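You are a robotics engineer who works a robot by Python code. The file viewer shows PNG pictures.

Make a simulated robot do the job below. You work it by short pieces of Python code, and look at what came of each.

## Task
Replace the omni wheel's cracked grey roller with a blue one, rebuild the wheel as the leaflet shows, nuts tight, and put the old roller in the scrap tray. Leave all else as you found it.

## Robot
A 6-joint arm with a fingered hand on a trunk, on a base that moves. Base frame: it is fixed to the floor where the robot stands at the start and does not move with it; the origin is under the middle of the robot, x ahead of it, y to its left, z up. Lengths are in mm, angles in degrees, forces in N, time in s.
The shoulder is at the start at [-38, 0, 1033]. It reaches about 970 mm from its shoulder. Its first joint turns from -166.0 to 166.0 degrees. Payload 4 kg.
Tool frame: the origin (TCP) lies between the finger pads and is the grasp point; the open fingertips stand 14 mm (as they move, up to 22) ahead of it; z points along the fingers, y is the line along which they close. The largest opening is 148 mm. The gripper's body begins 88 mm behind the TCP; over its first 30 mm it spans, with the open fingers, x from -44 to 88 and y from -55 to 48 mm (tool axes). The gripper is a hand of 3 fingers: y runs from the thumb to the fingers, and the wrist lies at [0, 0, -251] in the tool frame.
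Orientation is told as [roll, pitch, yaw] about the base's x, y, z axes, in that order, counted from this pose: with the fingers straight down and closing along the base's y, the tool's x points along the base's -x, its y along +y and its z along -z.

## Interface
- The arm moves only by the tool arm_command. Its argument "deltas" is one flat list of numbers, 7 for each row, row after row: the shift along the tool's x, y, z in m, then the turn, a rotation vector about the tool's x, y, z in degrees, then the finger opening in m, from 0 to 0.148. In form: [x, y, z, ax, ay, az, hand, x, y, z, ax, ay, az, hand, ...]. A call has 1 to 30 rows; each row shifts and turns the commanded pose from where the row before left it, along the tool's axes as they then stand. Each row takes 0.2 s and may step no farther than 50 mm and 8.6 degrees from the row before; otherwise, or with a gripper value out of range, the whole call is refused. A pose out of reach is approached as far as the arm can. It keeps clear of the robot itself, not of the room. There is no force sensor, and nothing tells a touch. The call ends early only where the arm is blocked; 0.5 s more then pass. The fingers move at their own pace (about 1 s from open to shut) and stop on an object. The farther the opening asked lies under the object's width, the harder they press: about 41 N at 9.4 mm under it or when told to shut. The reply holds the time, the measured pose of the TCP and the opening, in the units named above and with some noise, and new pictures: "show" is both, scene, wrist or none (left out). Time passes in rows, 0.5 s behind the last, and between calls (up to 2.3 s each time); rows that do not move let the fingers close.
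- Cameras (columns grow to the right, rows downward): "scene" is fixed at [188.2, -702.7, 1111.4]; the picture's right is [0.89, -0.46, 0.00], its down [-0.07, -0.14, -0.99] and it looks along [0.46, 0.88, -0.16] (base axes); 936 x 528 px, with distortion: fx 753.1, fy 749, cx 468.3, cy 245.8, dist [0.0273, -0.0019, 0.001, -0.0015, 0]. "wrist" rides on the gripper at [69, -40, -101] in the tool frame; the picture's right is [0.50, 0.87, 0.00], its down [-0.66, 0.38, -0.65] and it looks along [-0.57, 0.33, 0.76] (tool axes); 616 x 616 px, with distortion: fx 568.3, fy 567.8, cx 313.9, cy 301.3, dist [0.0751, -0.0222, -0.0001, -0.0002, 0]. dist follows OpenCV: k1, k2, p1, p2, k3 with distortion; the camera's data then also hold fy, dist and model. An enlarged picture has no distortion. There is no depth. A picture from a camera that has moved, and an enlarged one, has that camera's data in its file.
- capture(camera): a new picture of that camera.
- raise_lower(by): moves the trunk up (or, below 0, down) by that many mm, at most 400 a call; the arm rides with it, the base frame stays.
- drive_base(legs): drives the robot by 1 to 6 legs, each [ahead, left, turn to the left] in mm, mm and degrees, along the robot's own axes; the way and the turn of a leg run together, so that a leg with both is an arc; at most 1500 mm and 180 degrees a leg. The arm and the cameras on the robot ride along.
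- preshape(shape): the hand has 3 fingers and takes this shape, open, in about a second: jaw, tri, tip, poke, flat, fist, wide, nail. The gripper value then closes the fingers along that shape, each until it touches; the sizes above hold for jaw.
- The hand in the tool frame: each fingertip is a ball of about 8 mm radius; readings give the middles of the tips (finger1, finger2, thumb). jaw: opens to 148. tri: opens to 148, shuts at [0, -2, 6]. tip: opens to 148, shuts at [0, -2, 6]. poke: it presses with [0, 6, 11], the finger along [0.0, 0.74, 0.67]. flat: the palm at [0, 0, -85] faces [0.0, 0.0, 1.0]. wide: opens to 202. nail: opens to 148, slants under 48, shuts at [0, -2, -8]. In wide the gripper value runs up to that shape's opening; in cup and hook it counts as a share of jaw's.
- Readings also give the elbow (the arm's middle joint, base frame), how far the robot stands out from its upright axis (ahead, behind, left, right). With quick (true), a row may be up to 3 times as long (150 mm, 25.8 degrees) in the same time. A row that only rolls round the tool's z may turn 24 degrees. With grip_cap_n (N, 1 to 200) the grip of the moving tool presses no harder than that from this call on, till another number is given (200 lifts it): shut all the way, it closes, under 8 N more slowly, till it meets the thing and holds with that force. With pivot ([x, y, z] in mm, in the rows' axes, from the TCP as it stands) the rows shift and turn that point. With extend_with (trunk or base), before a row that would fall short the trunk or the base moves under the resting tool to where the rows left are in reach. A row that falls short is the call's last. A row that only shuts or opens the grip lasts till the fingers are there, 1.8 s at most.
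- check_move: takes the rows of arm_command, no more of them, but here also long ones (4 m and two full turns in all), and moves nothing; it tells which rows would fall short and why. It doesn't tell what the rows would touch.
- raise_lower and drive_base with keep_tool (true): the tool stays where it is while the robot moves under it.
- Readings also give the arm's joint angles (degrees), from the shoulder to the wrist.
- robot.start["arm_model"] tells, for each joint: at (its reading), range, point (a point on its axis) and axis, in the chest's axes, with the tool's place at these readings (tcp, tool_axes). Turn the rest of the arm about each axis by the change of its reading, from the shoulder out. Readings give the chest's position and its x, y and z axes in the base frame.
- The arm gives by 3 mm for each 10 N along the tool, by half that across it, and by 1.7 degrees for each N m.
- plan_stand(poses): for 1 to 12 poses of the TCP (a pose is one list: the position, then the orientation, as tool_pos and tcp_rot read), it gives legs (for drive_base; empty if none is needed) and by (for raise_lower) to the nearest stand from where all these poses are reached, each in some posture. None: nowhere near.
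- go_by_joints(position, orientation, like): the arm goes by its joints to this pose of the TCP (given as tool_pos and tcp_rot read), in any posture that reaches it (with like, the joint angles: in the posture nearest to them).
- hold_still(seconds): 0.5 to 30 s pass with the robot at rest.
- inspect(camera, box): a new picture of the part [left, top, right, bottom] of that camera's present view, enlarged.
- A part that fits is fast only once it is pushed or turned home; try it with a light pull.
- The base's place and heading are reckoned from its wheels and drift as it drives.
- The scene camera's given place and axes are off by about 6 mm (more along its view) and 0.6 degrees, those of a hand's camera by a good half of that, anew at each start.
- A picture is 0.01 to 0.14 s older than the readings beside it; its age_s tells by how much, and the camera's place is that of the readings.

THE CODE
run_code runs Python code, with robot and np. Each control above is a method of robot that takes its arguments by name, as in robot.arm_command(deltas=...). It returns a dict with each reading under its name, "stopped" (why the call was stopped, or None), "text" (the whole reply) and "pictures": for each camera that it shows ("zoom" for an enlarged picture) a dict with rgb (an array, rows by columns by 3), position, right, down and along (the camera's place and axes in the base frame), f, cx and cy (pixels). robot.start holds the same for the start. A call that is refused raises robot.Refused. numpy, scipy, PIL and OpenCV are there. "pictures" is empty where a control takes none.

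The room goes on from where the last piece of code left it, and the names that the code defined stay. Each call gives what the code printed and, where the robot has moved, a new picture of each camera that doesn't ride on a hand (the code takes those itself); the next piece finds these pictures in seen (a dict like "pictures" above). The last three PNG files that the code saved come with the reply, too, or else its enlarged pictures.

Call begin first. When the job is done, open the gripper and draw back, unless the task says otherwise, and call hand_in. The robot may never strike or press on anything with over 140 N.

Request:
begin()

```text
The code runs in /workdir/runs/start0.
time: 0.0
tool_pos: [307.4, -260.2, 1007.7]
tcp_rot: [0.0, 0.1, 0.0]
grip_width: 147.8
shape: jaw
fingertips: [[71.7, 41.6, 5.7], [-71.1, 40.0, 6.1], [0.0, -82.0, 5.8]]
joint angles: [41.1, 3.2, 0.0, 107.7, 7.9, 61.3, -134.5]
elbow: [75.5, -39.1, 1387.2]
trunk travel left (down, up): [-184.0, 133.0]
robot x, y, heading: [0.9, 1.2, -0.0]
stands out: [390.0, 312.0, 336.0, 351.0]
chest position: [-67.6, -0.3, 1039.7]
chest axes: [[0.9828, 0.0, -0.1845], [0.0, 1.0, 0.0], [0.1845, 0.0, 0.9828]]
at 0 s; pictures: scene
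```

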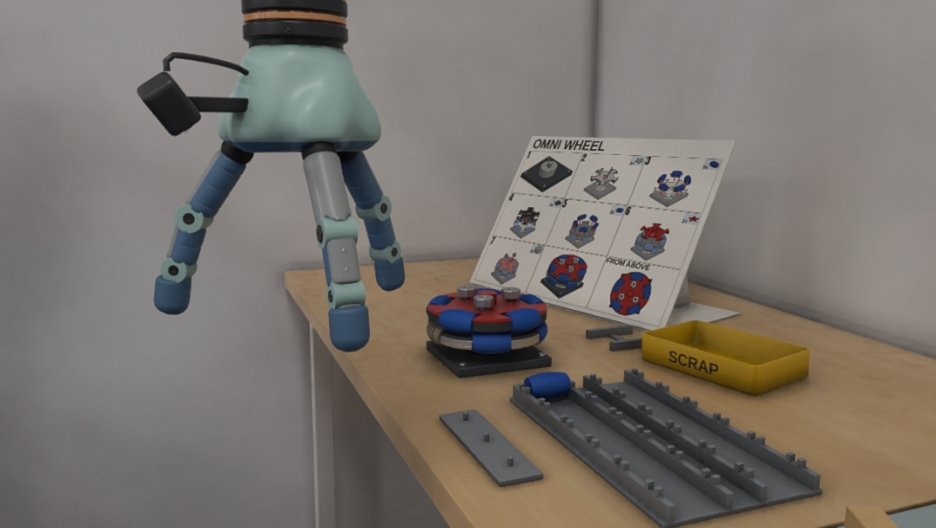

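```python
import PIL.Image as I, json
print({k:(v if k!='pictures' else None) for k,v in robot.start.items()})
p=robot.start['pictures']['scene']; print({k:v for k,v in p.items() if k!='rgb'})
r=robot.inspect(camera='scene',box=[465,125,745,335]); I.fromarray(r['pictures']['zoom']['rgb']).save('a.png'); print(r['text'])
r=robot.inspect(camera='scene',box=[410,270,590,410]); I.fromarray(r['pictures']['zoom']['rgb']).save('b.png')
r=robot.capture(camera='wrist'); I.fromarray(r['pictures']['wrist']['rgb']).save('c.png'); print({k:v for k,v in r['pictures']['wrist'].items() if k!='rgb'})
```

```text
{'stopped': None, 'text': 'time: 0.0\ntool_pos: [307.4, -260.2, 1007.7]\ntcp_rot: [0.0, 0.1, 0.0]\ngrip_width: 147.8\nshape: jaw\nfingertips: [[71.7, 41.6, 5.7], [-71.1, 40.0, 6.1], [0.0, -82.0, 5.8]]\njoint angles: [41.1, 3.2, 0.0, 107.7, 7.9, 61.3, -134.5]\nelbow: [75.5, -39.1, 1387.2]\ntrunk travel left (down, up): [-184.0, 133.0]\nrobot x, y, heading: [0.9, 1.2, -0.0]\nstands out: [390.0, 312.0, 336.0, 351.0]\nchest position: [-67.6, -0.3, 1039.7]\nchest axes: [[0.9828, 0.0, -0.1845], [0.0, 1.0, 0.0], [0.1845, 0.0, 0.9828]]', 'time': 0.0, 'tool_pos': [307.4, -260.2, 1007.7], 'tcp_rot': [0.0, 0.1, 0.0], 'grip_width': 147.8, 'shape': 'jaw', 'fingertips': [[71.7, 41.6, 5.7], [-71.1, 40.0, 6.1], [0.0, -82.0, 5.8]], 'joint angles': [41.1, 3.2, 0.0, 107.7, 7.9, 61.3, -134.5], 'elbow': [75.5, -39.1, 1387.2], 'trunk travel left (down, up)': [-184.0, 133.0], 'robot x, y, heading': [0.9, 1.2, -0.0], 'stands out': [390.0, 312.0, 336.0, 351.0], 'chest position': [-67.6, -0.3, 1039.7], 'chest axes': [[0.9828, 0.0, -0.1845], [0.0, 1.0, 0.0], [0.1845, 0.0, 0.9828]], 'pictures': None, 'arm_model': {'at': [41.1, 3.25, 0.0, 107.69, 7.95, 61.25, -134.46], 'range': [[-164.0, 164.0], [-84.0, 118.0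], [0.0, 0.0], [2.0, 147.0], [-164.0, 164.0], [-115.0, 115.0], [-172.0, 172.0]], 'point': [[30.0, 0.0, -167.5], [30.0, 0.0, 0.0], [34.8, -4.2, 112.1], [74.6, -38.9, 371.6], [162.6, -115.7, 367.6], [328.0, -260.0, 283.7], [341.0, -260.0, 214.9]], 'axis': [[0.0, 0.0, -1.0], [0.6574, 0.7535, 0.0], [0.0, 0.0, 0.0], [0.6574, 0.7535, 0.0], [0.7038, -0.614, -0.3573], [0.6883, 0.7138, 0.1291], [0.1844, 0.0, -0.9828]], 'slides': [False, False, False, False, False, False, False], 'tcp': [374.3, -260.1, 37.3], 'tool_axes': [[-0.9828, 0.0, -0.1844], [0.0, 1.0, 0.0], [0.1844, 0.0, -0.9828]]}}
{'position': array([ 188.2, -702.7, 1111.4]), 'right': array([ 0.8865, -0.4628,  0.    ]), 'down': array([-0.072 , -0.138 , -0.9878]), 'along': array([ 0.4571,  0.8757, -0.1557]), 'f': 753.1, 'cx': 468.3, 'cy': 245.8, 'fy': 749.0, 'dist': array([ 0.0273, -0.0019,  0.001 , -0.0015,  0.    ]), 'model': 'radial', 'age_s': 0.07}
2.49 times; it has an f, cx and cy of its own
{'position': array([ 239.8, -301.1, 1107.8]), 'right': array([-4.997e-01,  8.662e-01, -3.000e-04]), 'down': array([0.6553, 0.3784, 0.6538]), 'along': array([ 0.5664,  0.3265, -0.7567]), 'f': 568.3, 'cx': 313.9, 'cy': 301.3, 'fy': 567.8, 'dist': array([ 0.0751, -0.0222, -0.0001, -0.0002,  0.    ]), 'model': 'radial', 'age_s': 0.084}
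at 0 s; pictures: a.png, b.png, c.png
```

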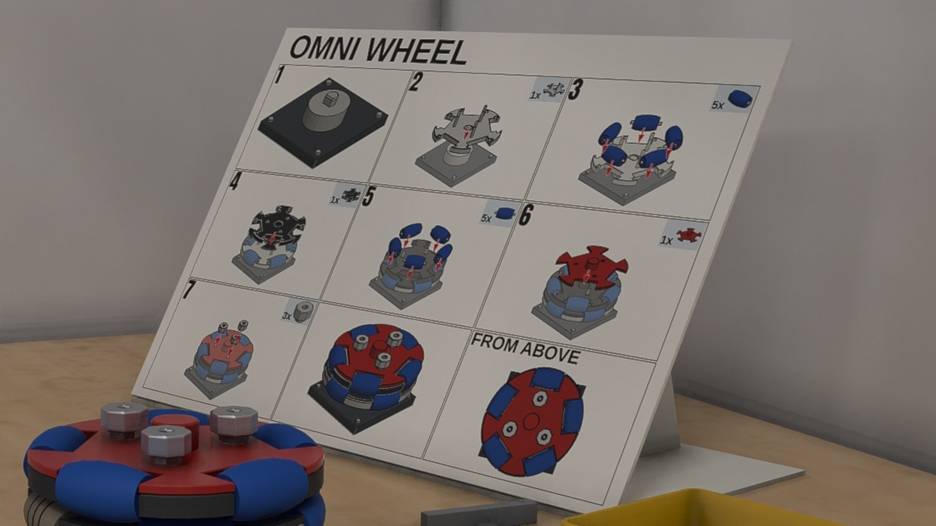

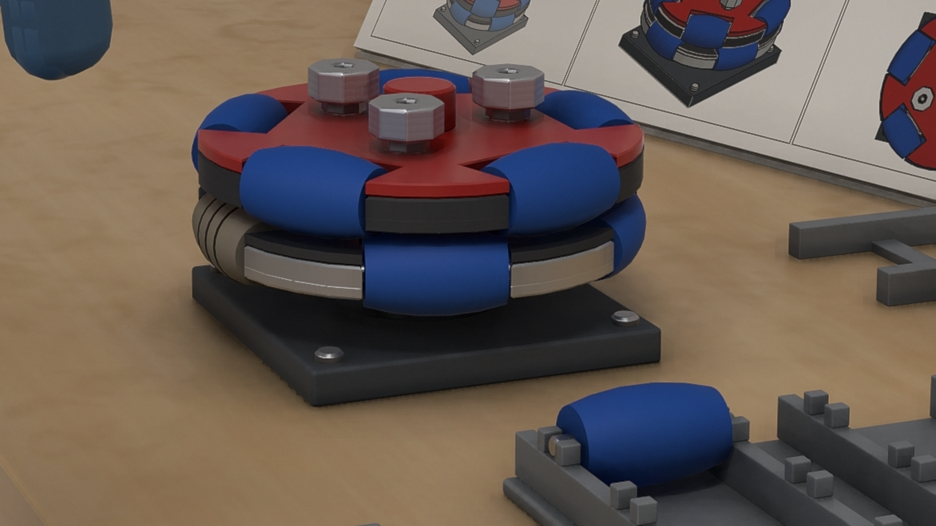

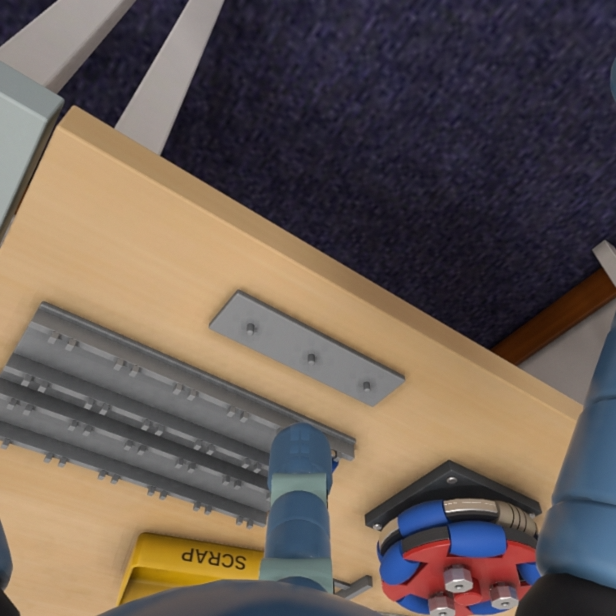

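```python
def zoom(cam,box,fn):
    r=robot.inspect(camera=cam,box=box); p=r['pictures']['zoom']; I.fromarray(p['rgb']).save(fn); return p
zoom('scene',[500,145,660,235],'a.png')
zoom('scene',[590,150,750,270],'b.png')
zoom('scene',[480,225,690,325],'c.png')
```

```text
at 0 s; pictures: a.png, b.png, c.png
```

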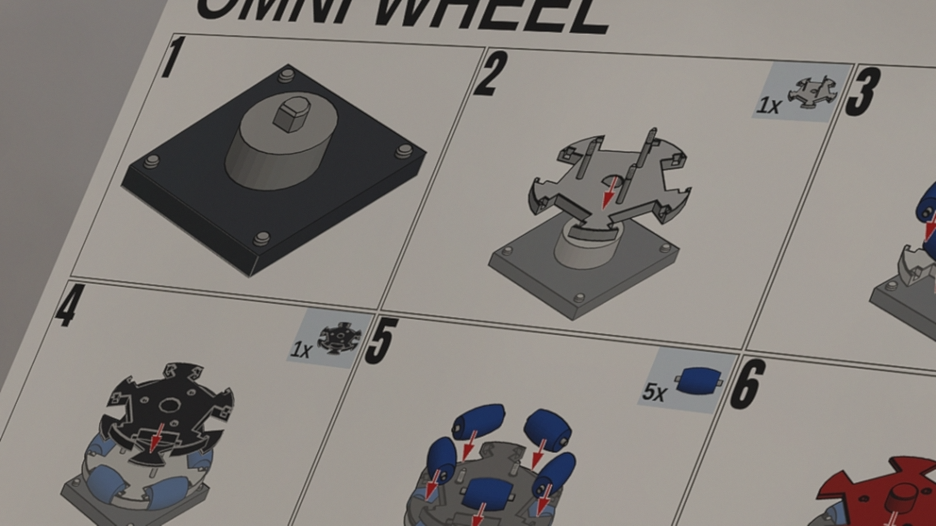

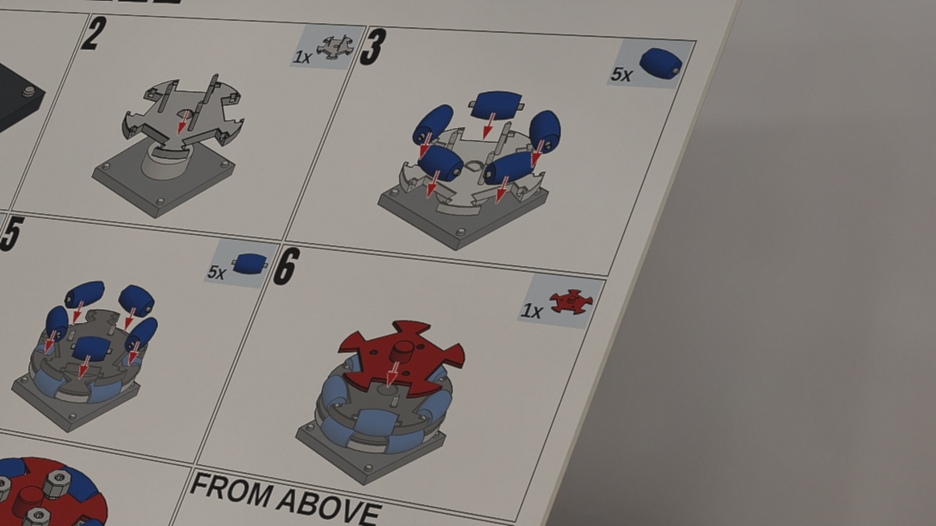

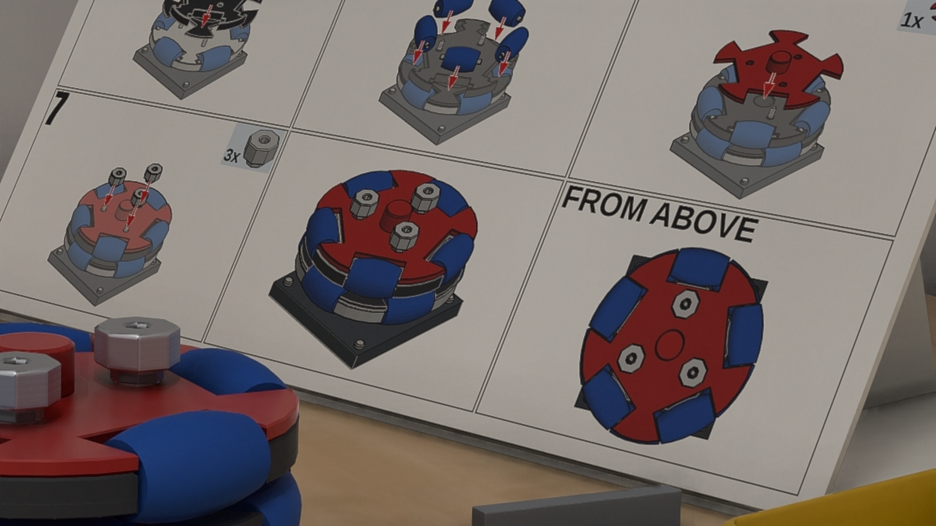

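```python
import cv2
from scipy.spatial.transform import Rotation as Rot
R0=np.diag([-1.,1,-1])
def rpy2R(rpy): return Rot.from_euler('xyz',rpy,degrees=True).as_matrix()@R0
def R2rpy(R): return Rot.from_matrix(R@R0.T).as_euler('xyz',degrees=True)
def KD(p):
    K=np.array([[p['f'],0,p['cx']],[0,p.get('fy',p['f']),p['cy']],[0,0,1.]])
    d=np.array(p['dist'],float) if p.get('dist') is not None else np.zeros(5)
    return K,d
def camR(p):
    M=np.array([p['right'],p['down'],p['along']],float).T
    U,_,V=np.linalg.svd(M); return U@V
def ray(p,uv):
    K,d=KD(p); n=cv2.undistortPoints(np.array(uv,float).reshape(-1,1,2),K,d).reshape(2)
    v=camR(p)@np.array([n[0],n[1],1.]); return np.array(p['position'],float),v/np.linalg.norm(v)
def proj(p,X):
    K,d=KD(p); X=np.atleast_2d(np.array(X,float)); Xc=(X-p['position'])@camR(p)
    return cv2.projectPoints(Xc,np.zeros(3),np.zeros(3),K,d)[0].reshape(-1,2)
def onz(p,uv,z):
    o,v=ray(p,uv); return o+v*(z-o[2])/v[2]
def tri(obs):
    A=np.zeros((3,3));b=np.zeros(3);rs=[ray(p,uv) for p,uv in obs]
    for o,v in rs:
        M=np.eye(3)-np.outer(v,v);A+=M;b+=M@o
    X=np.linalg.solve(A,b); return X,[round(float(np.linalg.norm(np.cross(X-o,v))),2) for o,v in rs]
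np.set_printoptions(precision=2,suppress=True,linewidth=160)
S0=robot.start['pictures']['scene']; W0=r['pictures']['wrist']
for s,w in [((465,413),(367,388)),((486,435),(311,360)),((510,459),(250,330)),((484,298),(458,584)),((466,290),(504,599)),((439,415),(405,377)),((542,476),(209,326))]:
    print(tri([(S0,s),(W0,w)]))
```

```text
(array([ 487.67, -117.4 ,  849.76]), [3.33, 3.33])
(array([ 484.48, -163.79,  847.04]), [2.8, 2.8])
(array([ 480.85, -210.77,  845.41]), [2.48, 2.48])
(array([583.67,  23.23, 916.65]), [5.58, 5.58])
(array([585.5 ,  70.81, 916.54]), [5.55, 5.55])
(array([470.78, -96.66, 843.6 ]), [3.62, 3.62])
(array([ 497.73, -232.75,  837.04]), [1.88, 1.88])
at 0 s; pictures: none, as the robot has not moved
```

```python
for n,uv in dict(leafL=(469,284),leafR=(660,331),tray1=(642,362),tray2=(755,394),tray3=(808,377),base1=(460,378),base2=(552,367),base3=(426,348),rack1=(511,401),rack2=(668,527),rack3=(822,492),H1=(586,338),H2=(610,351),tabL=(285,271),foot=(740,314)).items():
    print(n,onz(S0,uv,836))
A=onz(S0,(469,284),836);B=onz(S0,(660,331),836)
zoom('scene',[570,300,830,410],'a.png')
zoom('scene',[430,360,700,528],'b.png')
zoom('scene',[445,275,535,325],'c.png')
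```

```text
leafL [795.38 457.75 836.  ]
leafR [881.72  60.76 836.  ]
tray1 [768.47 -35.4  836.  ]
tray2 [ 801.14 -173.38  836.  ]
tray3 [ 896.66 -161.4   836.  ]
base1 [551.22  12.5  836.  ]
base2 [663.3   -2.25 836.  ]
base3 [565.38 134.8  836.  ]
rack1 [564.93 -74.73 836.  ]
rack2 [ 537.15 -333.93  836.  ]
rack3 [ 676.8  -348.09  836.  ]
H1 [771.28  78.81 836.  ]
H2 [762.68  17.48 836.  ]
tabL [537.66 731.92 836.  ]
foot [1052.6   79.6  836. ]
at 0 s; pictures: a.png, b.png, c.png
```

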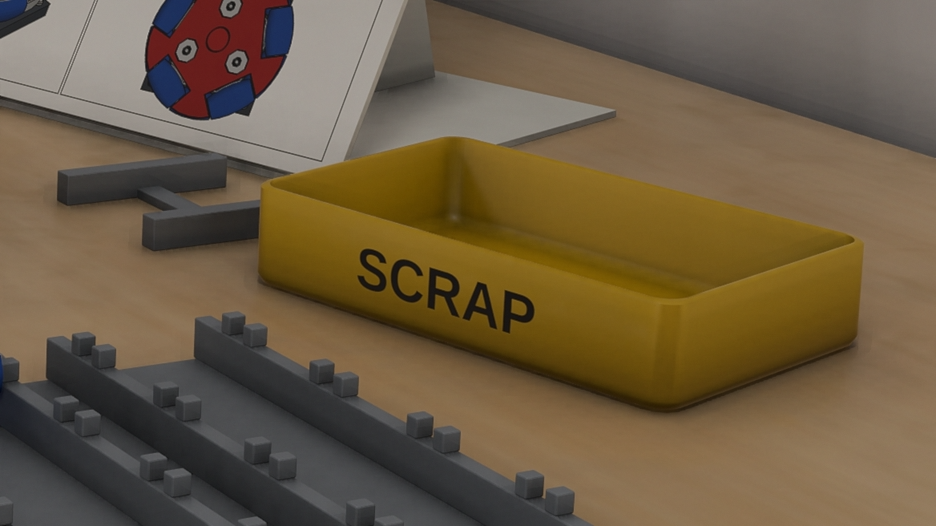

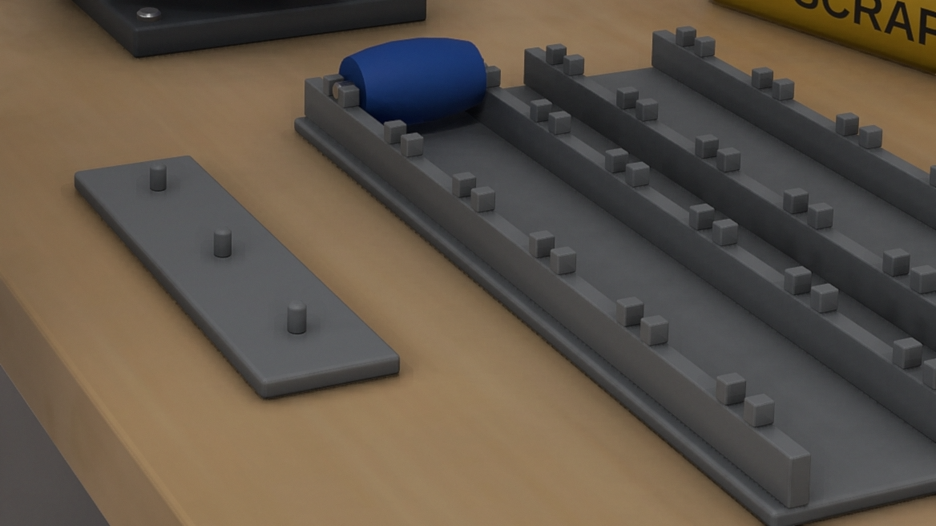

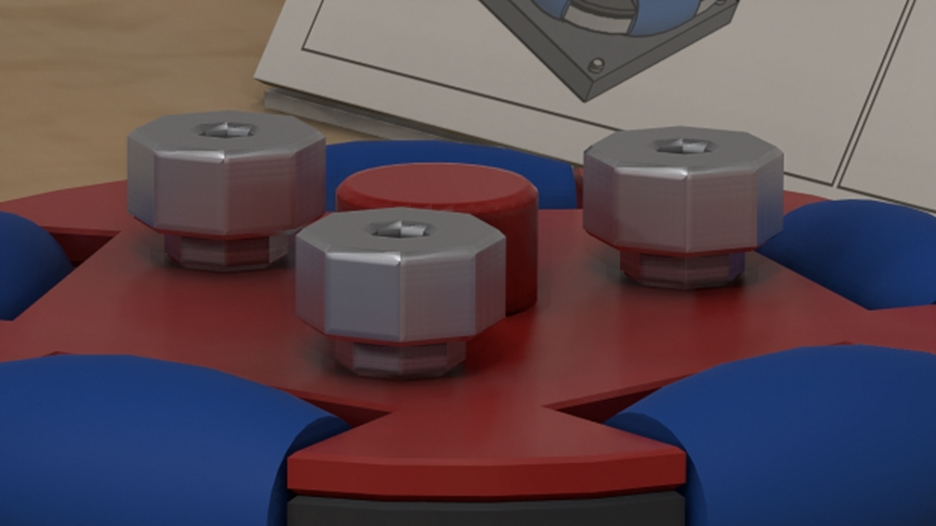

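```python
class St: pass
st=St(); st.P=np.array([307.4,-260.2,1007.7]); st.R=rpy2R([0,0,0]); st.g=148.; st.last=None
def rows_to(P,R,g,P0,R0_,g0,step=30,astep=7,n=None):
    dR=Rot.from_matrix(R0_.T@R).as_rotvec(degrees=True)
    if n is None: n=max(1,int(np.ceil(max(np.linalg.norm(P-P0)/step,np.linalg.norm(dR)/astep)-1e-9)))
    rows=[];Rc=R0_.copy();dp=(P-P0)/n;dr=dR/n
    for i in range(n):
        rows.append(list(Rc.T@dp/1000)+list(dr)+[min(max(g,0),148)/1000]); Rc=Rc@Rot.from_rotvec(dr,degrees=True).as_matrix()
    return rows
def rep(r,tag=''):
    print(tag,'t=%.1f'%r['time'],'pos',r['tool_pos'],'rot',r['tcp_rot'],'g',r['grip_width'],'err',np.array(r['tool_pos'])-st.P,'j',r['joint angles'],('STOPPED '+str(r['stopped'])) if r['stopped'] else '')
def send(rows,quiet=False,**kw):
    for i in range(0,len(rows),30):
        r=robot.arm_command(deltas=[float(x) for row in rows[i:i+30] for x in row],**kw); st.last=r
        if r['stopped']:
            print(r['text']); st.P=np.array(r['tool_pos']); st.R=rpy2R(r['tcp_rot']); raise RuntimeError('stopped')
    return r
def goto(P=None,R=None,g=None,yaw=None,step=30,astep=7,hold=0,quiet=False,n=None,**kw):
    P=st.P.copy() if P is None else np.array(P,float)
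    if yaw is not None: R=rpy2R([0,0,yaw])
    R=st.R if R is None else R; g=st.g if g is None else g
    rows=rows_to(P,R,g,st.P,st.R,st.g,step,astep,n)+[[0]*6+[g/1000]]*hold
    st.g=g
    r=send(rows,**kw); st.P=P; st.R=R
    if not quiet: rep(r)
    return r
def grip(g,**kw):
    r=send([[0]*6+[g/1000]],**kw); st.g=g; print('grip',r['grip_width'],'tips',r['fingertips'],'pos',r['tool_pos'],r['tcp_rot']); return r
def cap(cam='wrist',fn=None):
    r=robot.capture(camera=cam); p=r['pictures'][cam]
    if fn: I.fromarray(p['rgb']).save(fn)
    return p
for sh in ['tri','tip','nail']:
    r=robot.preshape(shape=sh); print(sh,r['grip_width'],r['fingertips'])
    for g in [100,60,40,30,22,10]: grip(g)
    zoom('scene',[130,100,470,400],{'tri':'a.png','tip':'b.png','nail':'c.png'}[sh])
print(st.last['text'])
```

```text
tri 147.8 [[71.7, 41.6, 5.7], [-71.1, 40.0, 6.1], [0.0, -82.0, 5.8]]
grip 99.2 tips [[50.0, 28.6, 5.4], [-50.5, 28.8, 5.9], [-0.1, -57.7, 5.7]] pos [307.4, -260.2, 1007.7] [0.0, 0.1, 0.0]
grip 60.1 tips [[31.9, 18.7, 4.9], [-31.8, 18.9, 4.8], [-0.5, -37.3, 5.2]] pos [307.4, -260.2, 1007.7] [0.0, 0.1, 0.0]
grip 40.4 tips [[23.3, 13.2, 6.0], [-22.3, 13.5, 5.8], [0.1, -28.4, 5.8]] pos [307.4, -260.2, 1007.7] [0.0, 0.1, 0.0]
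grip 28.3 tips [[17.1, 11.2, 5.5], [-17.4, 9.8, 5.9], [-0.9, -22.5, 5.8]] pos [307.4, -260.2, 1007.7] [0.0, 0.1, 0.0]
grip 22.6 tips [[15.5, 8.8, 5.8], [-15.6, 9.7, 5.6], [-0.5, -18.1, 6.1]] pos [307.4, -260.2, 1007.7] [0.0, 0.1, 0.0]
grip 9.6 tips [[9.8, 6.2, 6.1], [-9.9, 5.2, 6.4], [0.1, -11.9, 6.4]] pos [307.4, -260.3, 1007.7] [0.0, 0.1, 0.0]
tip 139.1 [[69.9, 39.7, 6.3], [-70.3, 39.6, 7.1], [0.1, -80.9, 6.8]]
grip 98.1 tips [[50.4, 29.4, 5.5], [-50.1, 28.4, 6.4], [0.2, -57.8, 6.0]] pos [307.4, -260.3, 1007.7] [0.0, 0.1, 0.0]
grip 57.4 tips [[32.1, 17.4, 6.6], [-32.8, 18.1, 6.1], [0.1, -37.9, 6.0]] pos [307.4, -260.2, 1007.7] [0.0, 0.1, 0.0]
grip 34.5 tips [[15.4, 8.3, 2.2], [-14.5, 9.0, 2.5], [0.0, -20.9, 4.3]] pos [307.4, -260.2, 1007.7] [0.0, 0.1, 0.0]
grip 29.3 tips [[15.6, 9.3, 3.9], [-16.5, 8.9, 4.0], [0.0, -21.0, 4.8]] pos [307.4, -260.2, 1007.7] [0.0, 0.1, 0.0]
grip 20.6 tips [[10.1, 5.4, 2.2], [-9.8, 5.9, 3.2], [0.1, -13.2, 3.2]] pos [307.4, -260.2, 1007.7] [0.0, 0.1, 0.0]
grip 10.0 tips [[9.3, 4.2, 4.6], [-9.4, 4.6, 5.4], [0.4, -12.1, 5.4]] pos [307.4, -260.3, 1007.7] [0.0, 0.1, 0.0]
nail 139.0 [[69.9, 40.1, 7.1], [-69.9, 40.0, 6.6], [0.4, -80.7, 5.8]]
grip 99.1 tips [[49.7, 28.8, 6.3], [-49.8, 27.5, 5.9], [0.1, -58.3, 6.4]] pos [307.4, -260.2, 1007.7] [0.0, 0.1, 0.0]
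grip 59.0 tips [[30.6, 18.4, -1.7], [-31.5, 17.9, -1.9], [0.0, -38.6, -0.4]] pos [307.4, -260.2, 1007.7] [0.0, 0.1, 0.0]
grip 39.5 tips [[22.8, 12.8, -6.7], [-23.0, 12.6, -7.6], [0.3, -27.7, -8.1]] pos [307.4, -260.2, 1007.7] [0.0, 0.1, 0.0]
grip 27.5 tips [[15.6, 9.1, -10.7], [-16.2, 9.3, -10.2], [-0.4, -21.2, -8.9]] pos [307.4, -260.2, 1007.7] [0.0, 0.1, 0.0]
grip 20.5 tips [[12.2, 6.3, -10.9], [-12.2, 7.9, -11.4], [0.3, -15.5, -9.6]] pos [307.4, -260.2, 1007.7] [0.0, 0.1, 0.0]
grip 9.4 tips [[9.7, 6.0, -9.9], [-10.2, 6.4, -9.0], [0.1, -12.0, -9.6]] pos [307.4, -260.3, 1007.7] [0.0, 0.1, 0.0]
time: 25.2
tool_pos: [307.4, -260.3, 1007.7]
tcp_rot: [0.0, 0.1, 0.0]
grip_width: 9.4
shape: nail
fingertips: [[9.7, 6.0, -9.9], [-10.2, 6.4, -9.0], [0.1, -12.0, -9.6]]
joint angles: [41.1, 3.2, 0.0, 107.7, 7.9, 61.2, -134.5]
elbow: [75.5, -39.1, 1387.2]
joints allow a turn about the tool's z of: [300.0, -30.0]
trunk travel left (down, up): [-184.0, 133.0]
robot x, y, heading: [0.9, 1.2, -0.0]
stands out: [369.0, 312.0, 336.0, 327.0]
chest position: [-67.6, -0.3, 1039.7]
chest axes: [[0.9828, 0.0, -0.1845], [0.0, 1.0, 0.0], [0.1845, 0.0, 0.9828]]
at 25 s; pictures: scene, a.png, b.png, c.png
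```

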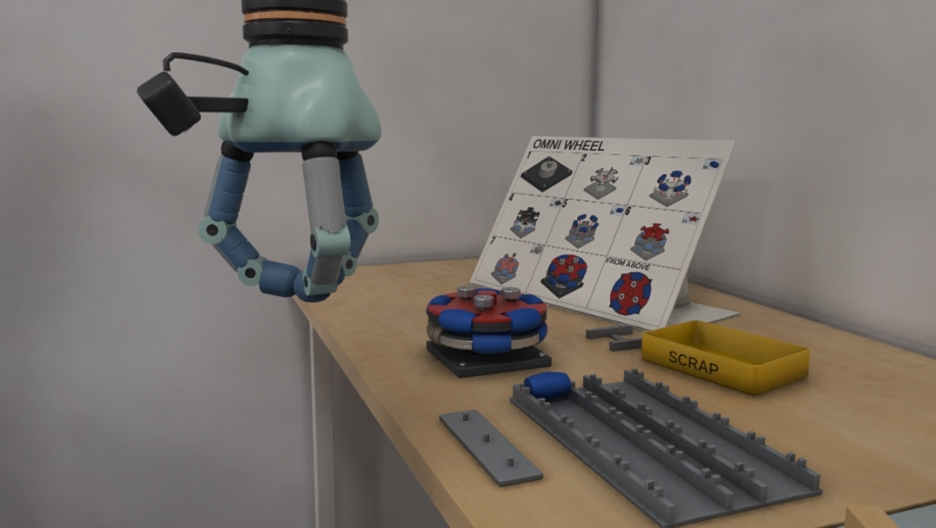

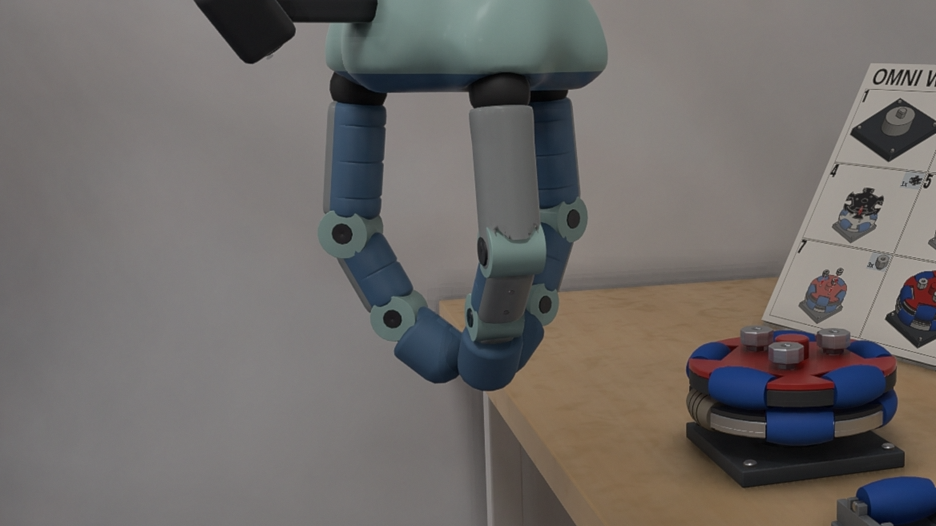

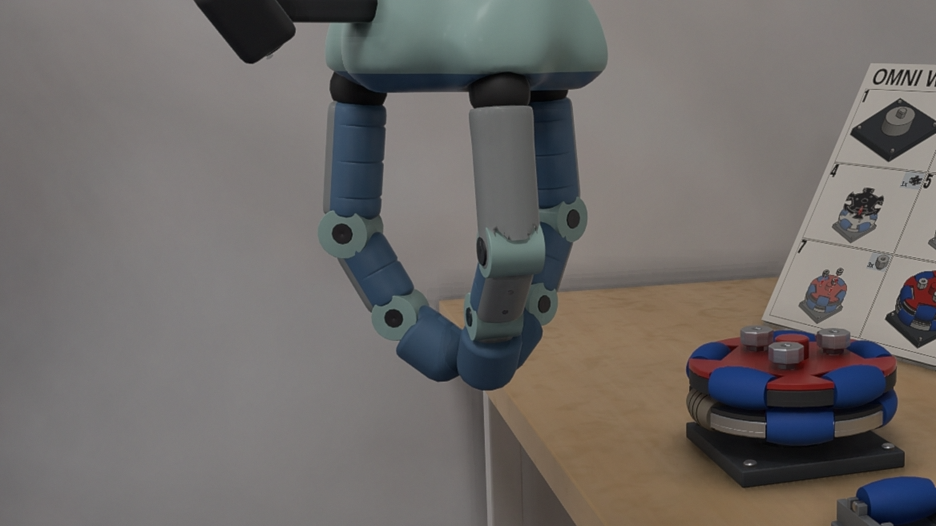

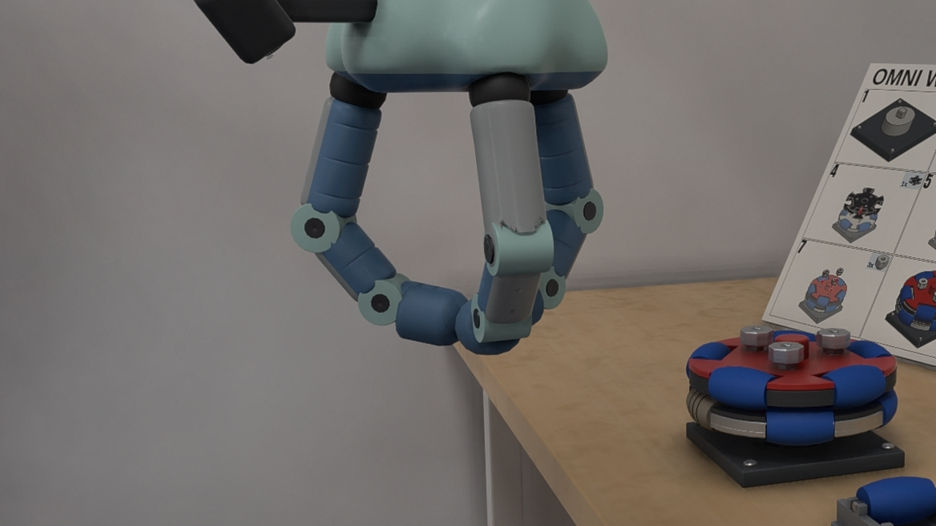

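```python
r=robot.preshape(shape='jaw'); st.g=148
goto(yaw=15)
ims=[]
for g in [130,60,40,30,22,14]:
    grip(g); r=robot.hold_still(seconds=0.5); print(r['grip_width'],r['fingertips'])
    p=zoom('scene',[150,200,400,360],'t.png'); im=p['rgb'].copy()
    for t in r['fingertips']:
        X=np.array(r['tool_pos'])+rpy2R(r['tcp_rot'])@np.array(t); u=proj(p,X)[0]; d=(X-p['position'])@p['along']
        cv2.circle(im,(int(u[0]),int(u[1])),int(8*p['f']/d),(255,255,0),1)
    ims.append(im)
print(ims[0].shape)
I.fromarray(np.vstack([np.hstack(ims[:2]),np.hstack(ims[2:4]),np.hstack(ims[4:])])).save('a.png')
```

```text
t=27.3 pos [308.3, -259.2, 1006.8] rot [0.1, 0.0, 14.7] g 146.9 err [ 0.9  1.  -0.9] j [41.0, 3.3, 0.0, 107.6, 7.9, 61.3, -149.1] 
grip 127.9 tips [[63.5, 35.7, 6.4], [-61.5, 36.4, 6.1], [-0.1, -72.9, 6.2]] pos [308.2, -259.3, 1006.8] [0.0, 0.0, 15.2]
127.9 [[63.5, 35.7, 6.4], [-62.7, 36.6, 5.6], [-0.1, -72.9, 6.2]]
grip 59.3 tips [[32.9, 19.6, 6.0], [-31.6, 18.2, 6.3], [-0.3, -38.0, 5.7]] pos [308.2, -259.3, 1006.8] [0.0, 0.0, 15.2]
59.5 [[33.5, 19.3, 6.6], [-31.7, 19.0, 6.3], [-0.3, -38.0, 5.7]]
grip 39.3 tips [[23.6, 14.8, 6.2], [-23.7, 13.9, 6.1], [0.0, -26.6, 6.6]] pos [308.2, -259.3, 1006.8] [0.0, 0.0, 15.2]
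40.1 [[23.6, 14.8, 6.2], [-23.7, 13.9, 6.1], [0.0, -28.0, 5.9]]
grip 30.4 tips [[19.0, 10.6, 5.3], [-19.2, 11.2, 6.1], [-0.1, -22.7, 6.2]] pos [308.2, -259.3, 1006.8] [0.0, 0.0, 15.2]
30.1 [[19.7, 11.9, 6.2], [-20.7, 11.3, 5.8], [-0.1, -22.7, 6.2]]
grip 21.6 tips [[13.6, 6.8, 3.9], [-13.0, 6.0, 4.4], [0.0, -16.6, 5.2]] pos [308.2, -259.3, 1006.8] [0.0, 0.0, 15.2]
22.0 [[15.7, 9.3, 5.9], [-16.0, 8.4, 6.5], [0.0, -19.0, 6.3]]
grip 13.8 tips [[7.9, 4.1, 3.5], [-8.8, 3.2, 2.6], [0.1, -10.8, 4.8]] pos [308.2, -259.3, 1006.8] [0.0, 0.0, 15.2]
15.3 [[12.4, 8.4, 5.6], [-13.3, 6.8, 5.6], [0.6, -14.9, 5.9]]
(526, 936, 3)
at 38 s; pictures: scene, t.png, a.png
```

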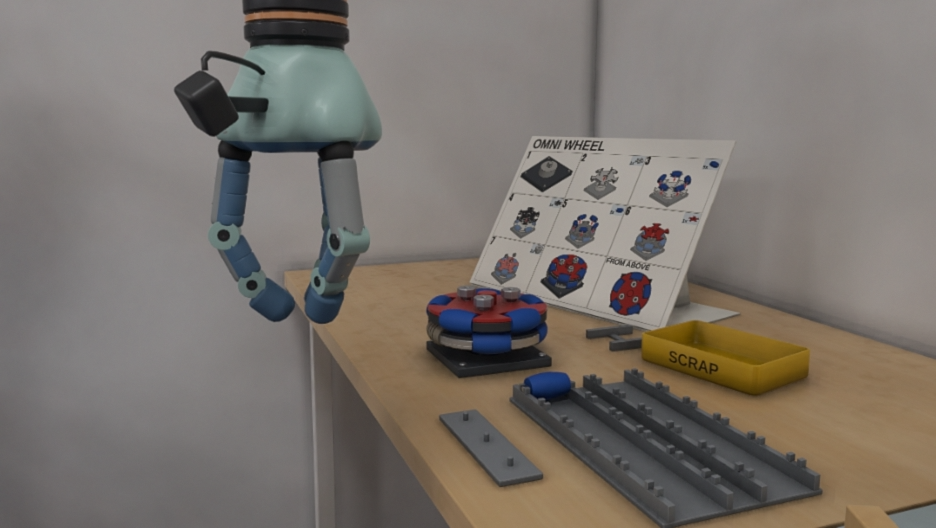

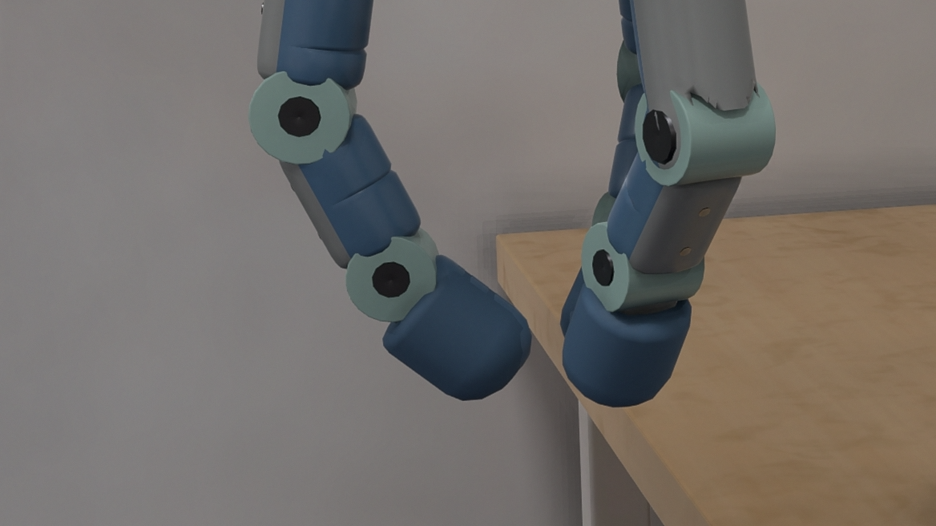

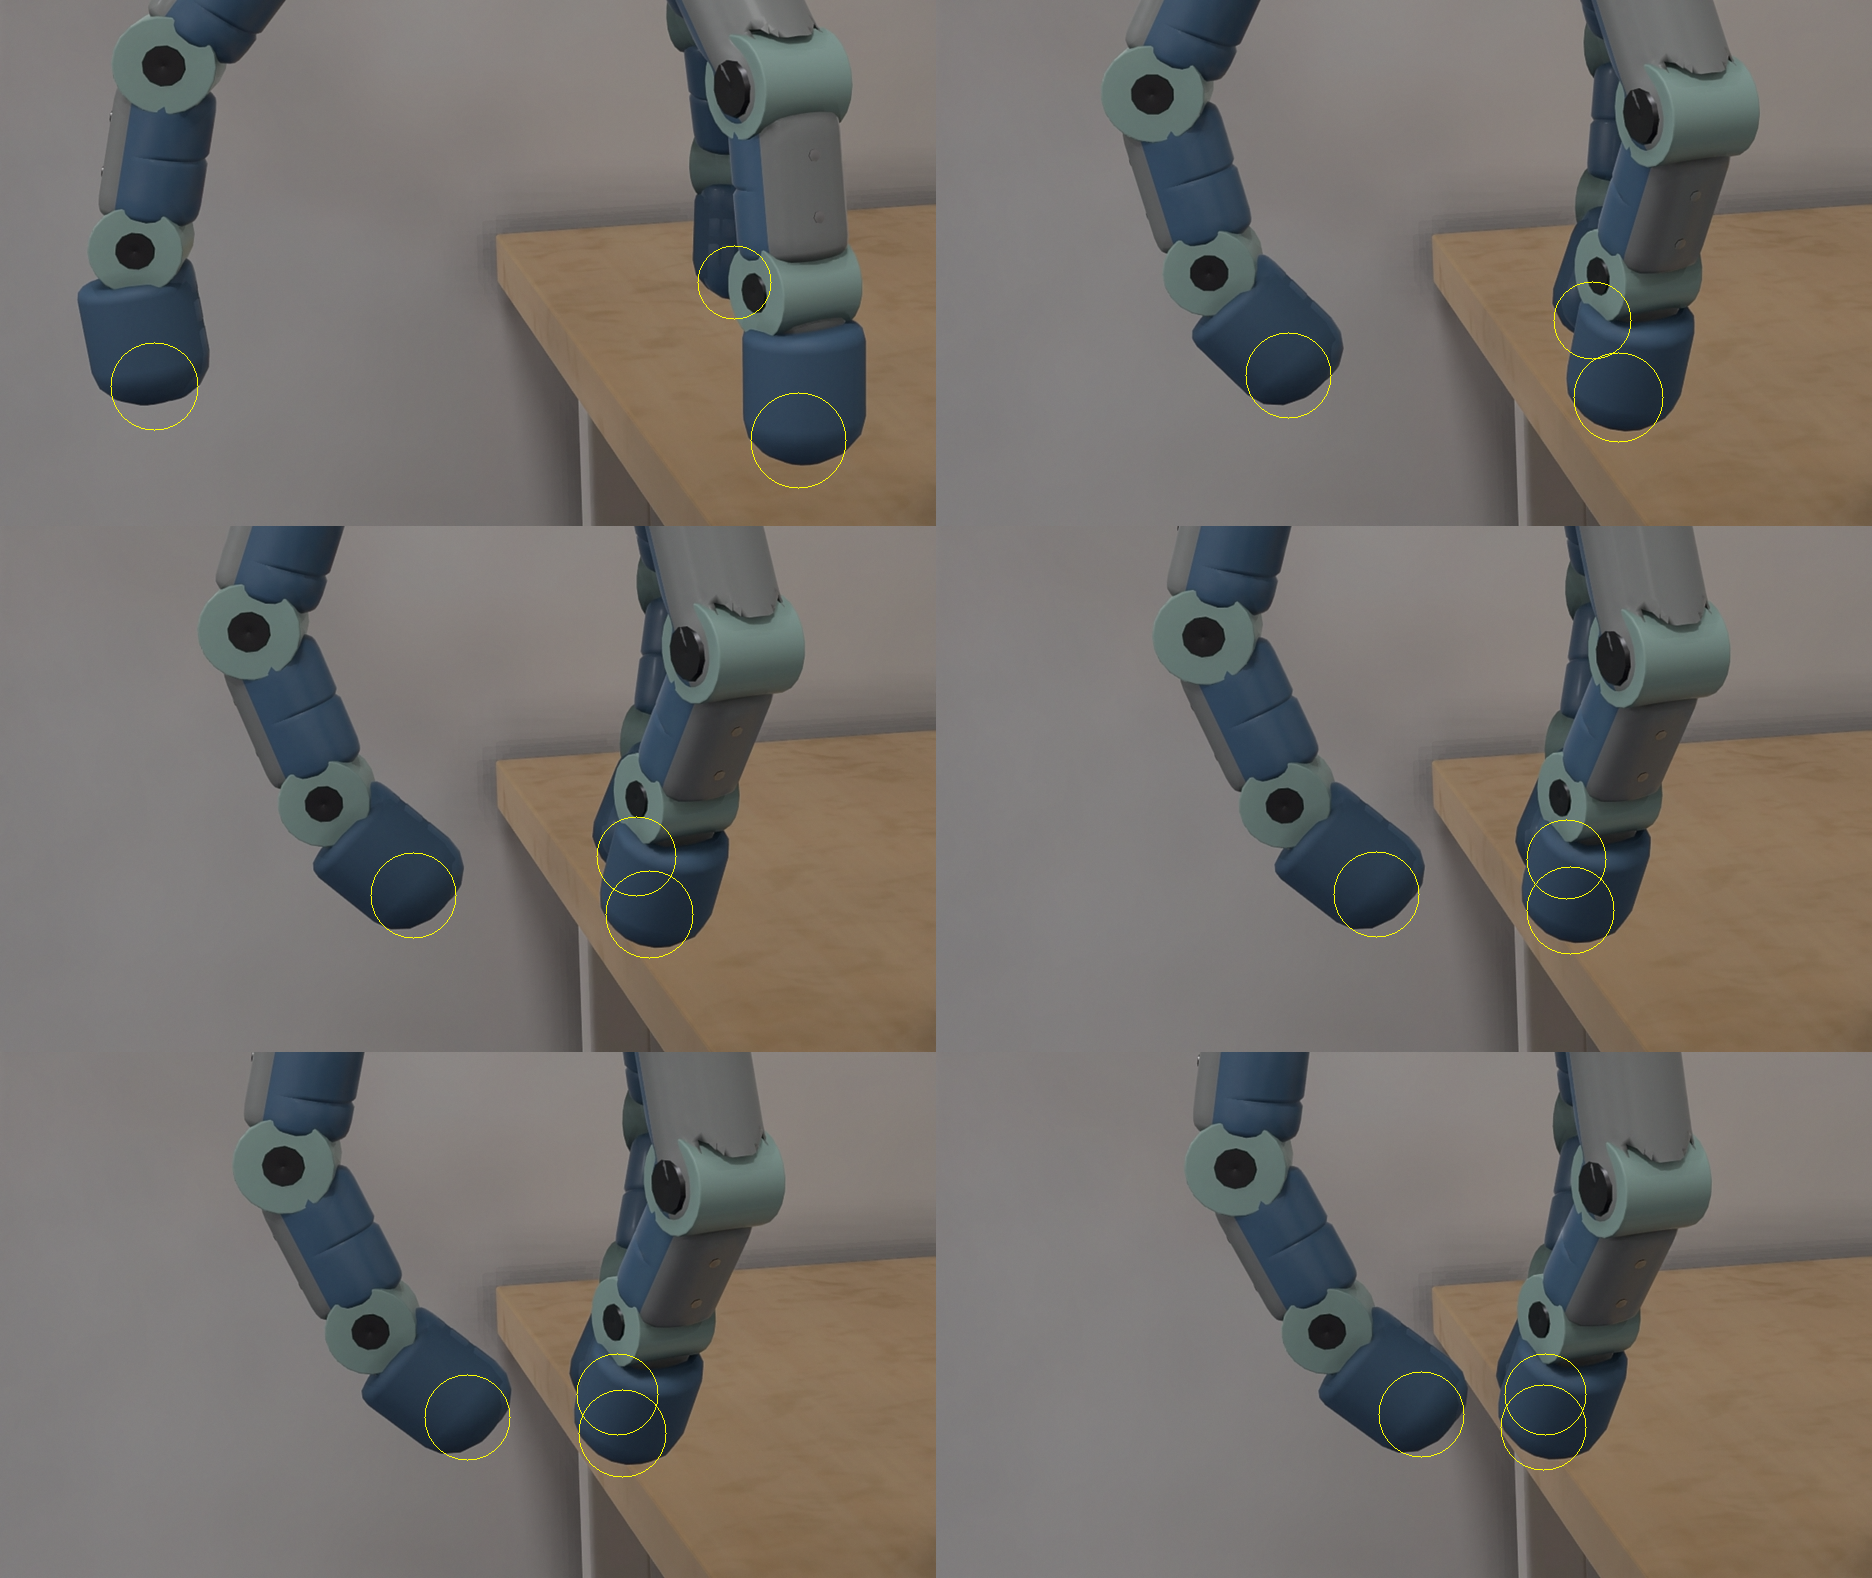

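```python
goto([308,-260,1030],yaw=0,g=148)
goto([590,45,1030])
views=[]
def shot(fn=None,wait=0.5):
    r=robot.hold_still(seconds=wait); p=cap('wrist',fn); p['tP']=np.array(r['tool_pos']); p['tR']=rpy2R(r['tcp_rot']); p['tips']=np.array(r['fingertips']); st.last=r; return p
goto([590,45,980])
views.append(shot('a.png'))
goto(yaw=-60,astep=8); views.append(shot('b.png'))
goto(yaw=-120,astep=8); views.append(shot('c.png'))
print(st.last['text'])
```

```text
t=39.1 pos [308.0, -261.1, 1028.6] rot [-0.1, -0.1, 0.0] g 140.7 err [ 0.  -1.1 -1.4] j [41.6, 2.0, 0.0, 105.4, 7.8, 64.7, -134.3] 
 t=42.4 pos [587.8, 43.6, 1031.0] rot [-0.2, 0.0, 0.0] g 147.7 err [-2.2 -1.4  1. ] j [-4.5, 31.9, 0.0, 54.4, -1.0, 83.2, -85.5] 
 t=43.2 pos [590.1, 42.5, 978.4] rot [-0.1, -0.1, 0.1] g 147.7 err [ 0.1 -2.5 -1.6] j [-4.3, 32.7, 0.0, 61.4, -0.9, 75.3, -85.6] 
 t=45.7 pos [588.3, 44.7, 978.7] rot [-0.2, -0.2, -60.0] g 147.7 err [-1.7 -0.3 -1.3] j [-4.6, 32.8, 0.0, 61.1, -1.2, 75.5, -25.2] 
 t=48.1 pos [587.8, 44.8, 978.8] rot [0.1, 0.1, -120.3] g 147.7 err [-2.2 -0.2 -1.2] j [-4.5, 32.6, 0.0, 61.5, -0.9, 75.2, 34.9] 
time: 48.6
tool_pos: [587.8, 44.7, 978.9]
tcp_rot: [0.1, 0.0, -120.1]
grip_width: 147.7
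shape: jaw
fingertips: [[71.2, 40.3, 6.0], [-71.6, 41.3, 5.5], [-0.4, -81.8, 6.2]]
joint angles: [-4.5, 32.6, 0.0, 61.6, -0.9, 75.2, 34.7]
elbow: [245.7, 15.4, 1280.3]
trunk travel left (down, up): [-184.0, 133.0]
robot x, y, heading: [0.9, 1.2, -0.0]
stands out: [671.0, 312.0, 336.0, 260.0]
chest position: [-67.6, -0.3, 1039.7]
chest axes: [[0.9828, 0.0, -0.1845], [0.0, 1.0, 0.0], [0.1845, 0.0, 0.9828]]
at 49 s; pictures: scene, a.png, b.png, c.png
```

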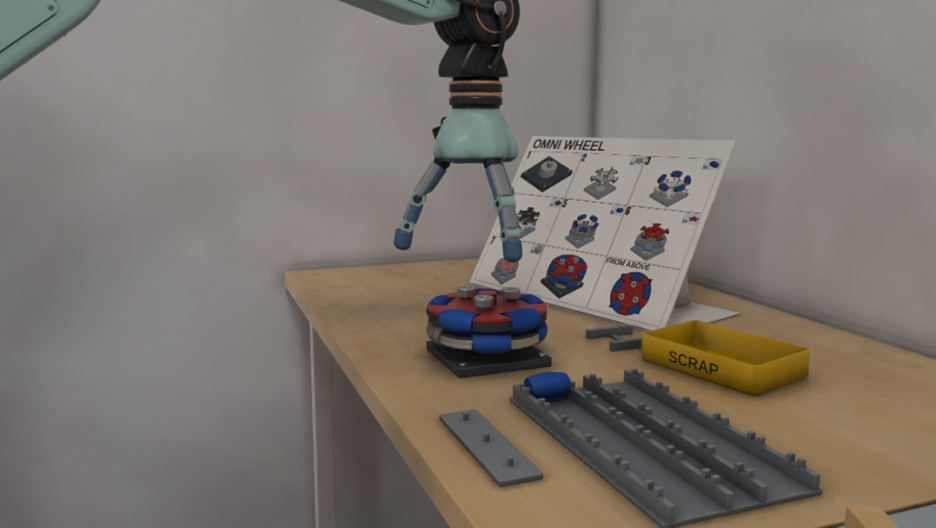

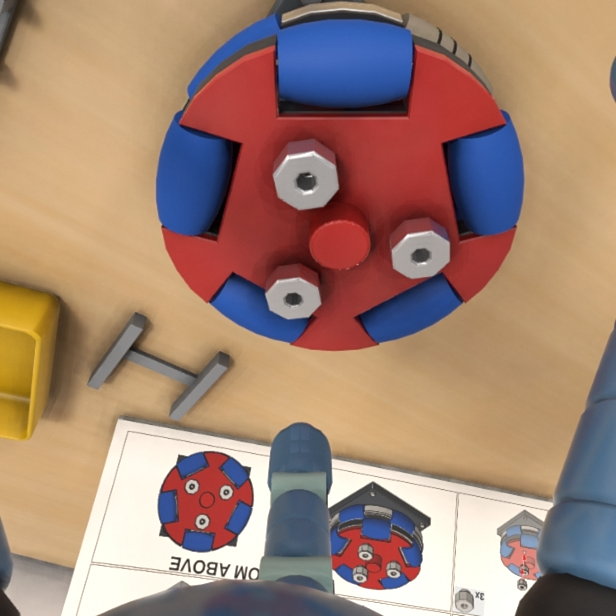

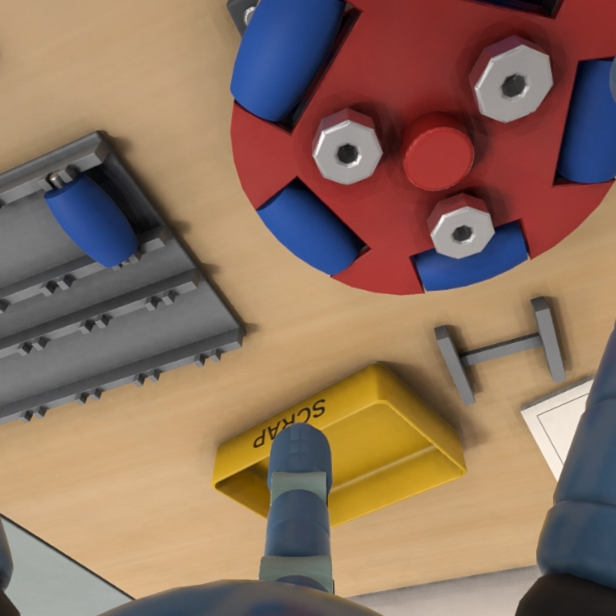

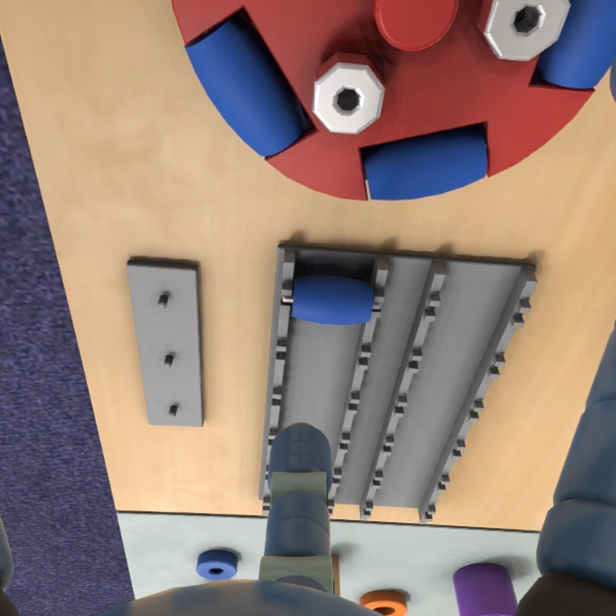

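```python
v=views
NA=tri([(v[0],(306,181)),(v[1],(514,85))]);NB=tri([(v[0],(292,298)),(v[1],(462,233)),(v[2],(526,19))]);print(NA,NB)
print(tri([(v[0],(306,181)),(v[1],(347,153)),(v[2],(347,99))]))
print(tri([(v[0],(420,255)),(v[1],(514,85))]))
print(tri([(v[0],(339,244)),(v[1],(438,158))]))
for p in v:
    print((p['position']-p['tP'])@p['tR'], p['tR'].T@camR(p))
```

```text
(array([783.24, 144.5 , 543.84]), [2.5, 2.5]) (array([653.53,  73.22, 900.45]), [2.75, 0.48, 3.22])
(array([602.93,  51.48, 902.45]), [3.05, 0.4, 3.42])
(array([612.7 , 105.75, 897.46]), [1.11, 1.11])
(array([624.93,  76.2 , 895.94]), [1.16, 1.16])
[ 69.69 -38.55 -99.55] [[ 0.5  -0.66 -0.57]
 [ 0.87  0.38  0.33]
 [-0.   -0.65  0.76]]
[  68.52  -36.98 -100.01] [[ 0.5  -0.65 -0.57]
 [ 0.87  0.38  0.33]
 [-0.   -0.66  0.76]]
[  68.95  -37.6  -100.67] [[ 0.5  -0.66 -0.57]
 [ 0.87  0.38  0.33]
 [ 0.   -0.65  0.76]]
at 49 s; pictures: none, as the robot has not moved
```

```python
for i in range(5):
    p=shot(); print(p['tP'],st.last['tcp_rot'],p['position'],(p['position']-p['tP'])@p['tR'],p['along'])
r=robot.capture(camera='wrist'); print(r.keys(), r['text'])
r=robot.arm_command(deltas=[0,0,0,0,0,0,.148],show='wrist'); p=r['pictures']['wrist']; print(r['tool_pos'],p['position'],(p['position']-np.array(r['tool_pos']))@rpy2R(r['tcp_rot']))
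```

```text
[587.8  44.7 978.9] [0.1, 0.0, -120.1] [ 589.7  123.3 1079.5] [  68.95  -37.6  -100.67] [ 0.   -0.65 -0.76]
[587.8  44.7 978.9] [0.1, 0.0, -120.1] [ 589.7  123.3 1079.5] [  68.95  -37.6  -100.67] [ 0.   -0.65 -0.76]
[587.8  44.7 978.9] [0.1, 0.0, -120.1] [ 589.7  123.3 1079.5] [  68.95  -37.6  -100.67] [ 0.   -0.65 -0.76]
[587.8  44.7 978.9] [0.1, 0.0, -120.1] [ 589.7  123.3 1079.5] [  68.95  -37.6  -100.67] [ 0.   -0.65 -0.76]
[587.8  44.7 978.9] [0.1, 0.0, -120.1] [ 589.7  123.3 1079.5] [  68.95  -37.6  -100.67] [ 0.   -0.65 -0.76]
dict_keys(['stopped', 'text', 'taken', 'pictures']) taken
[587.8, 44.7, 978.9] [ 589.7  123.3 1079.5] [  68.95  -37.6  -100.67]
at 51 s; pictures: scene
```

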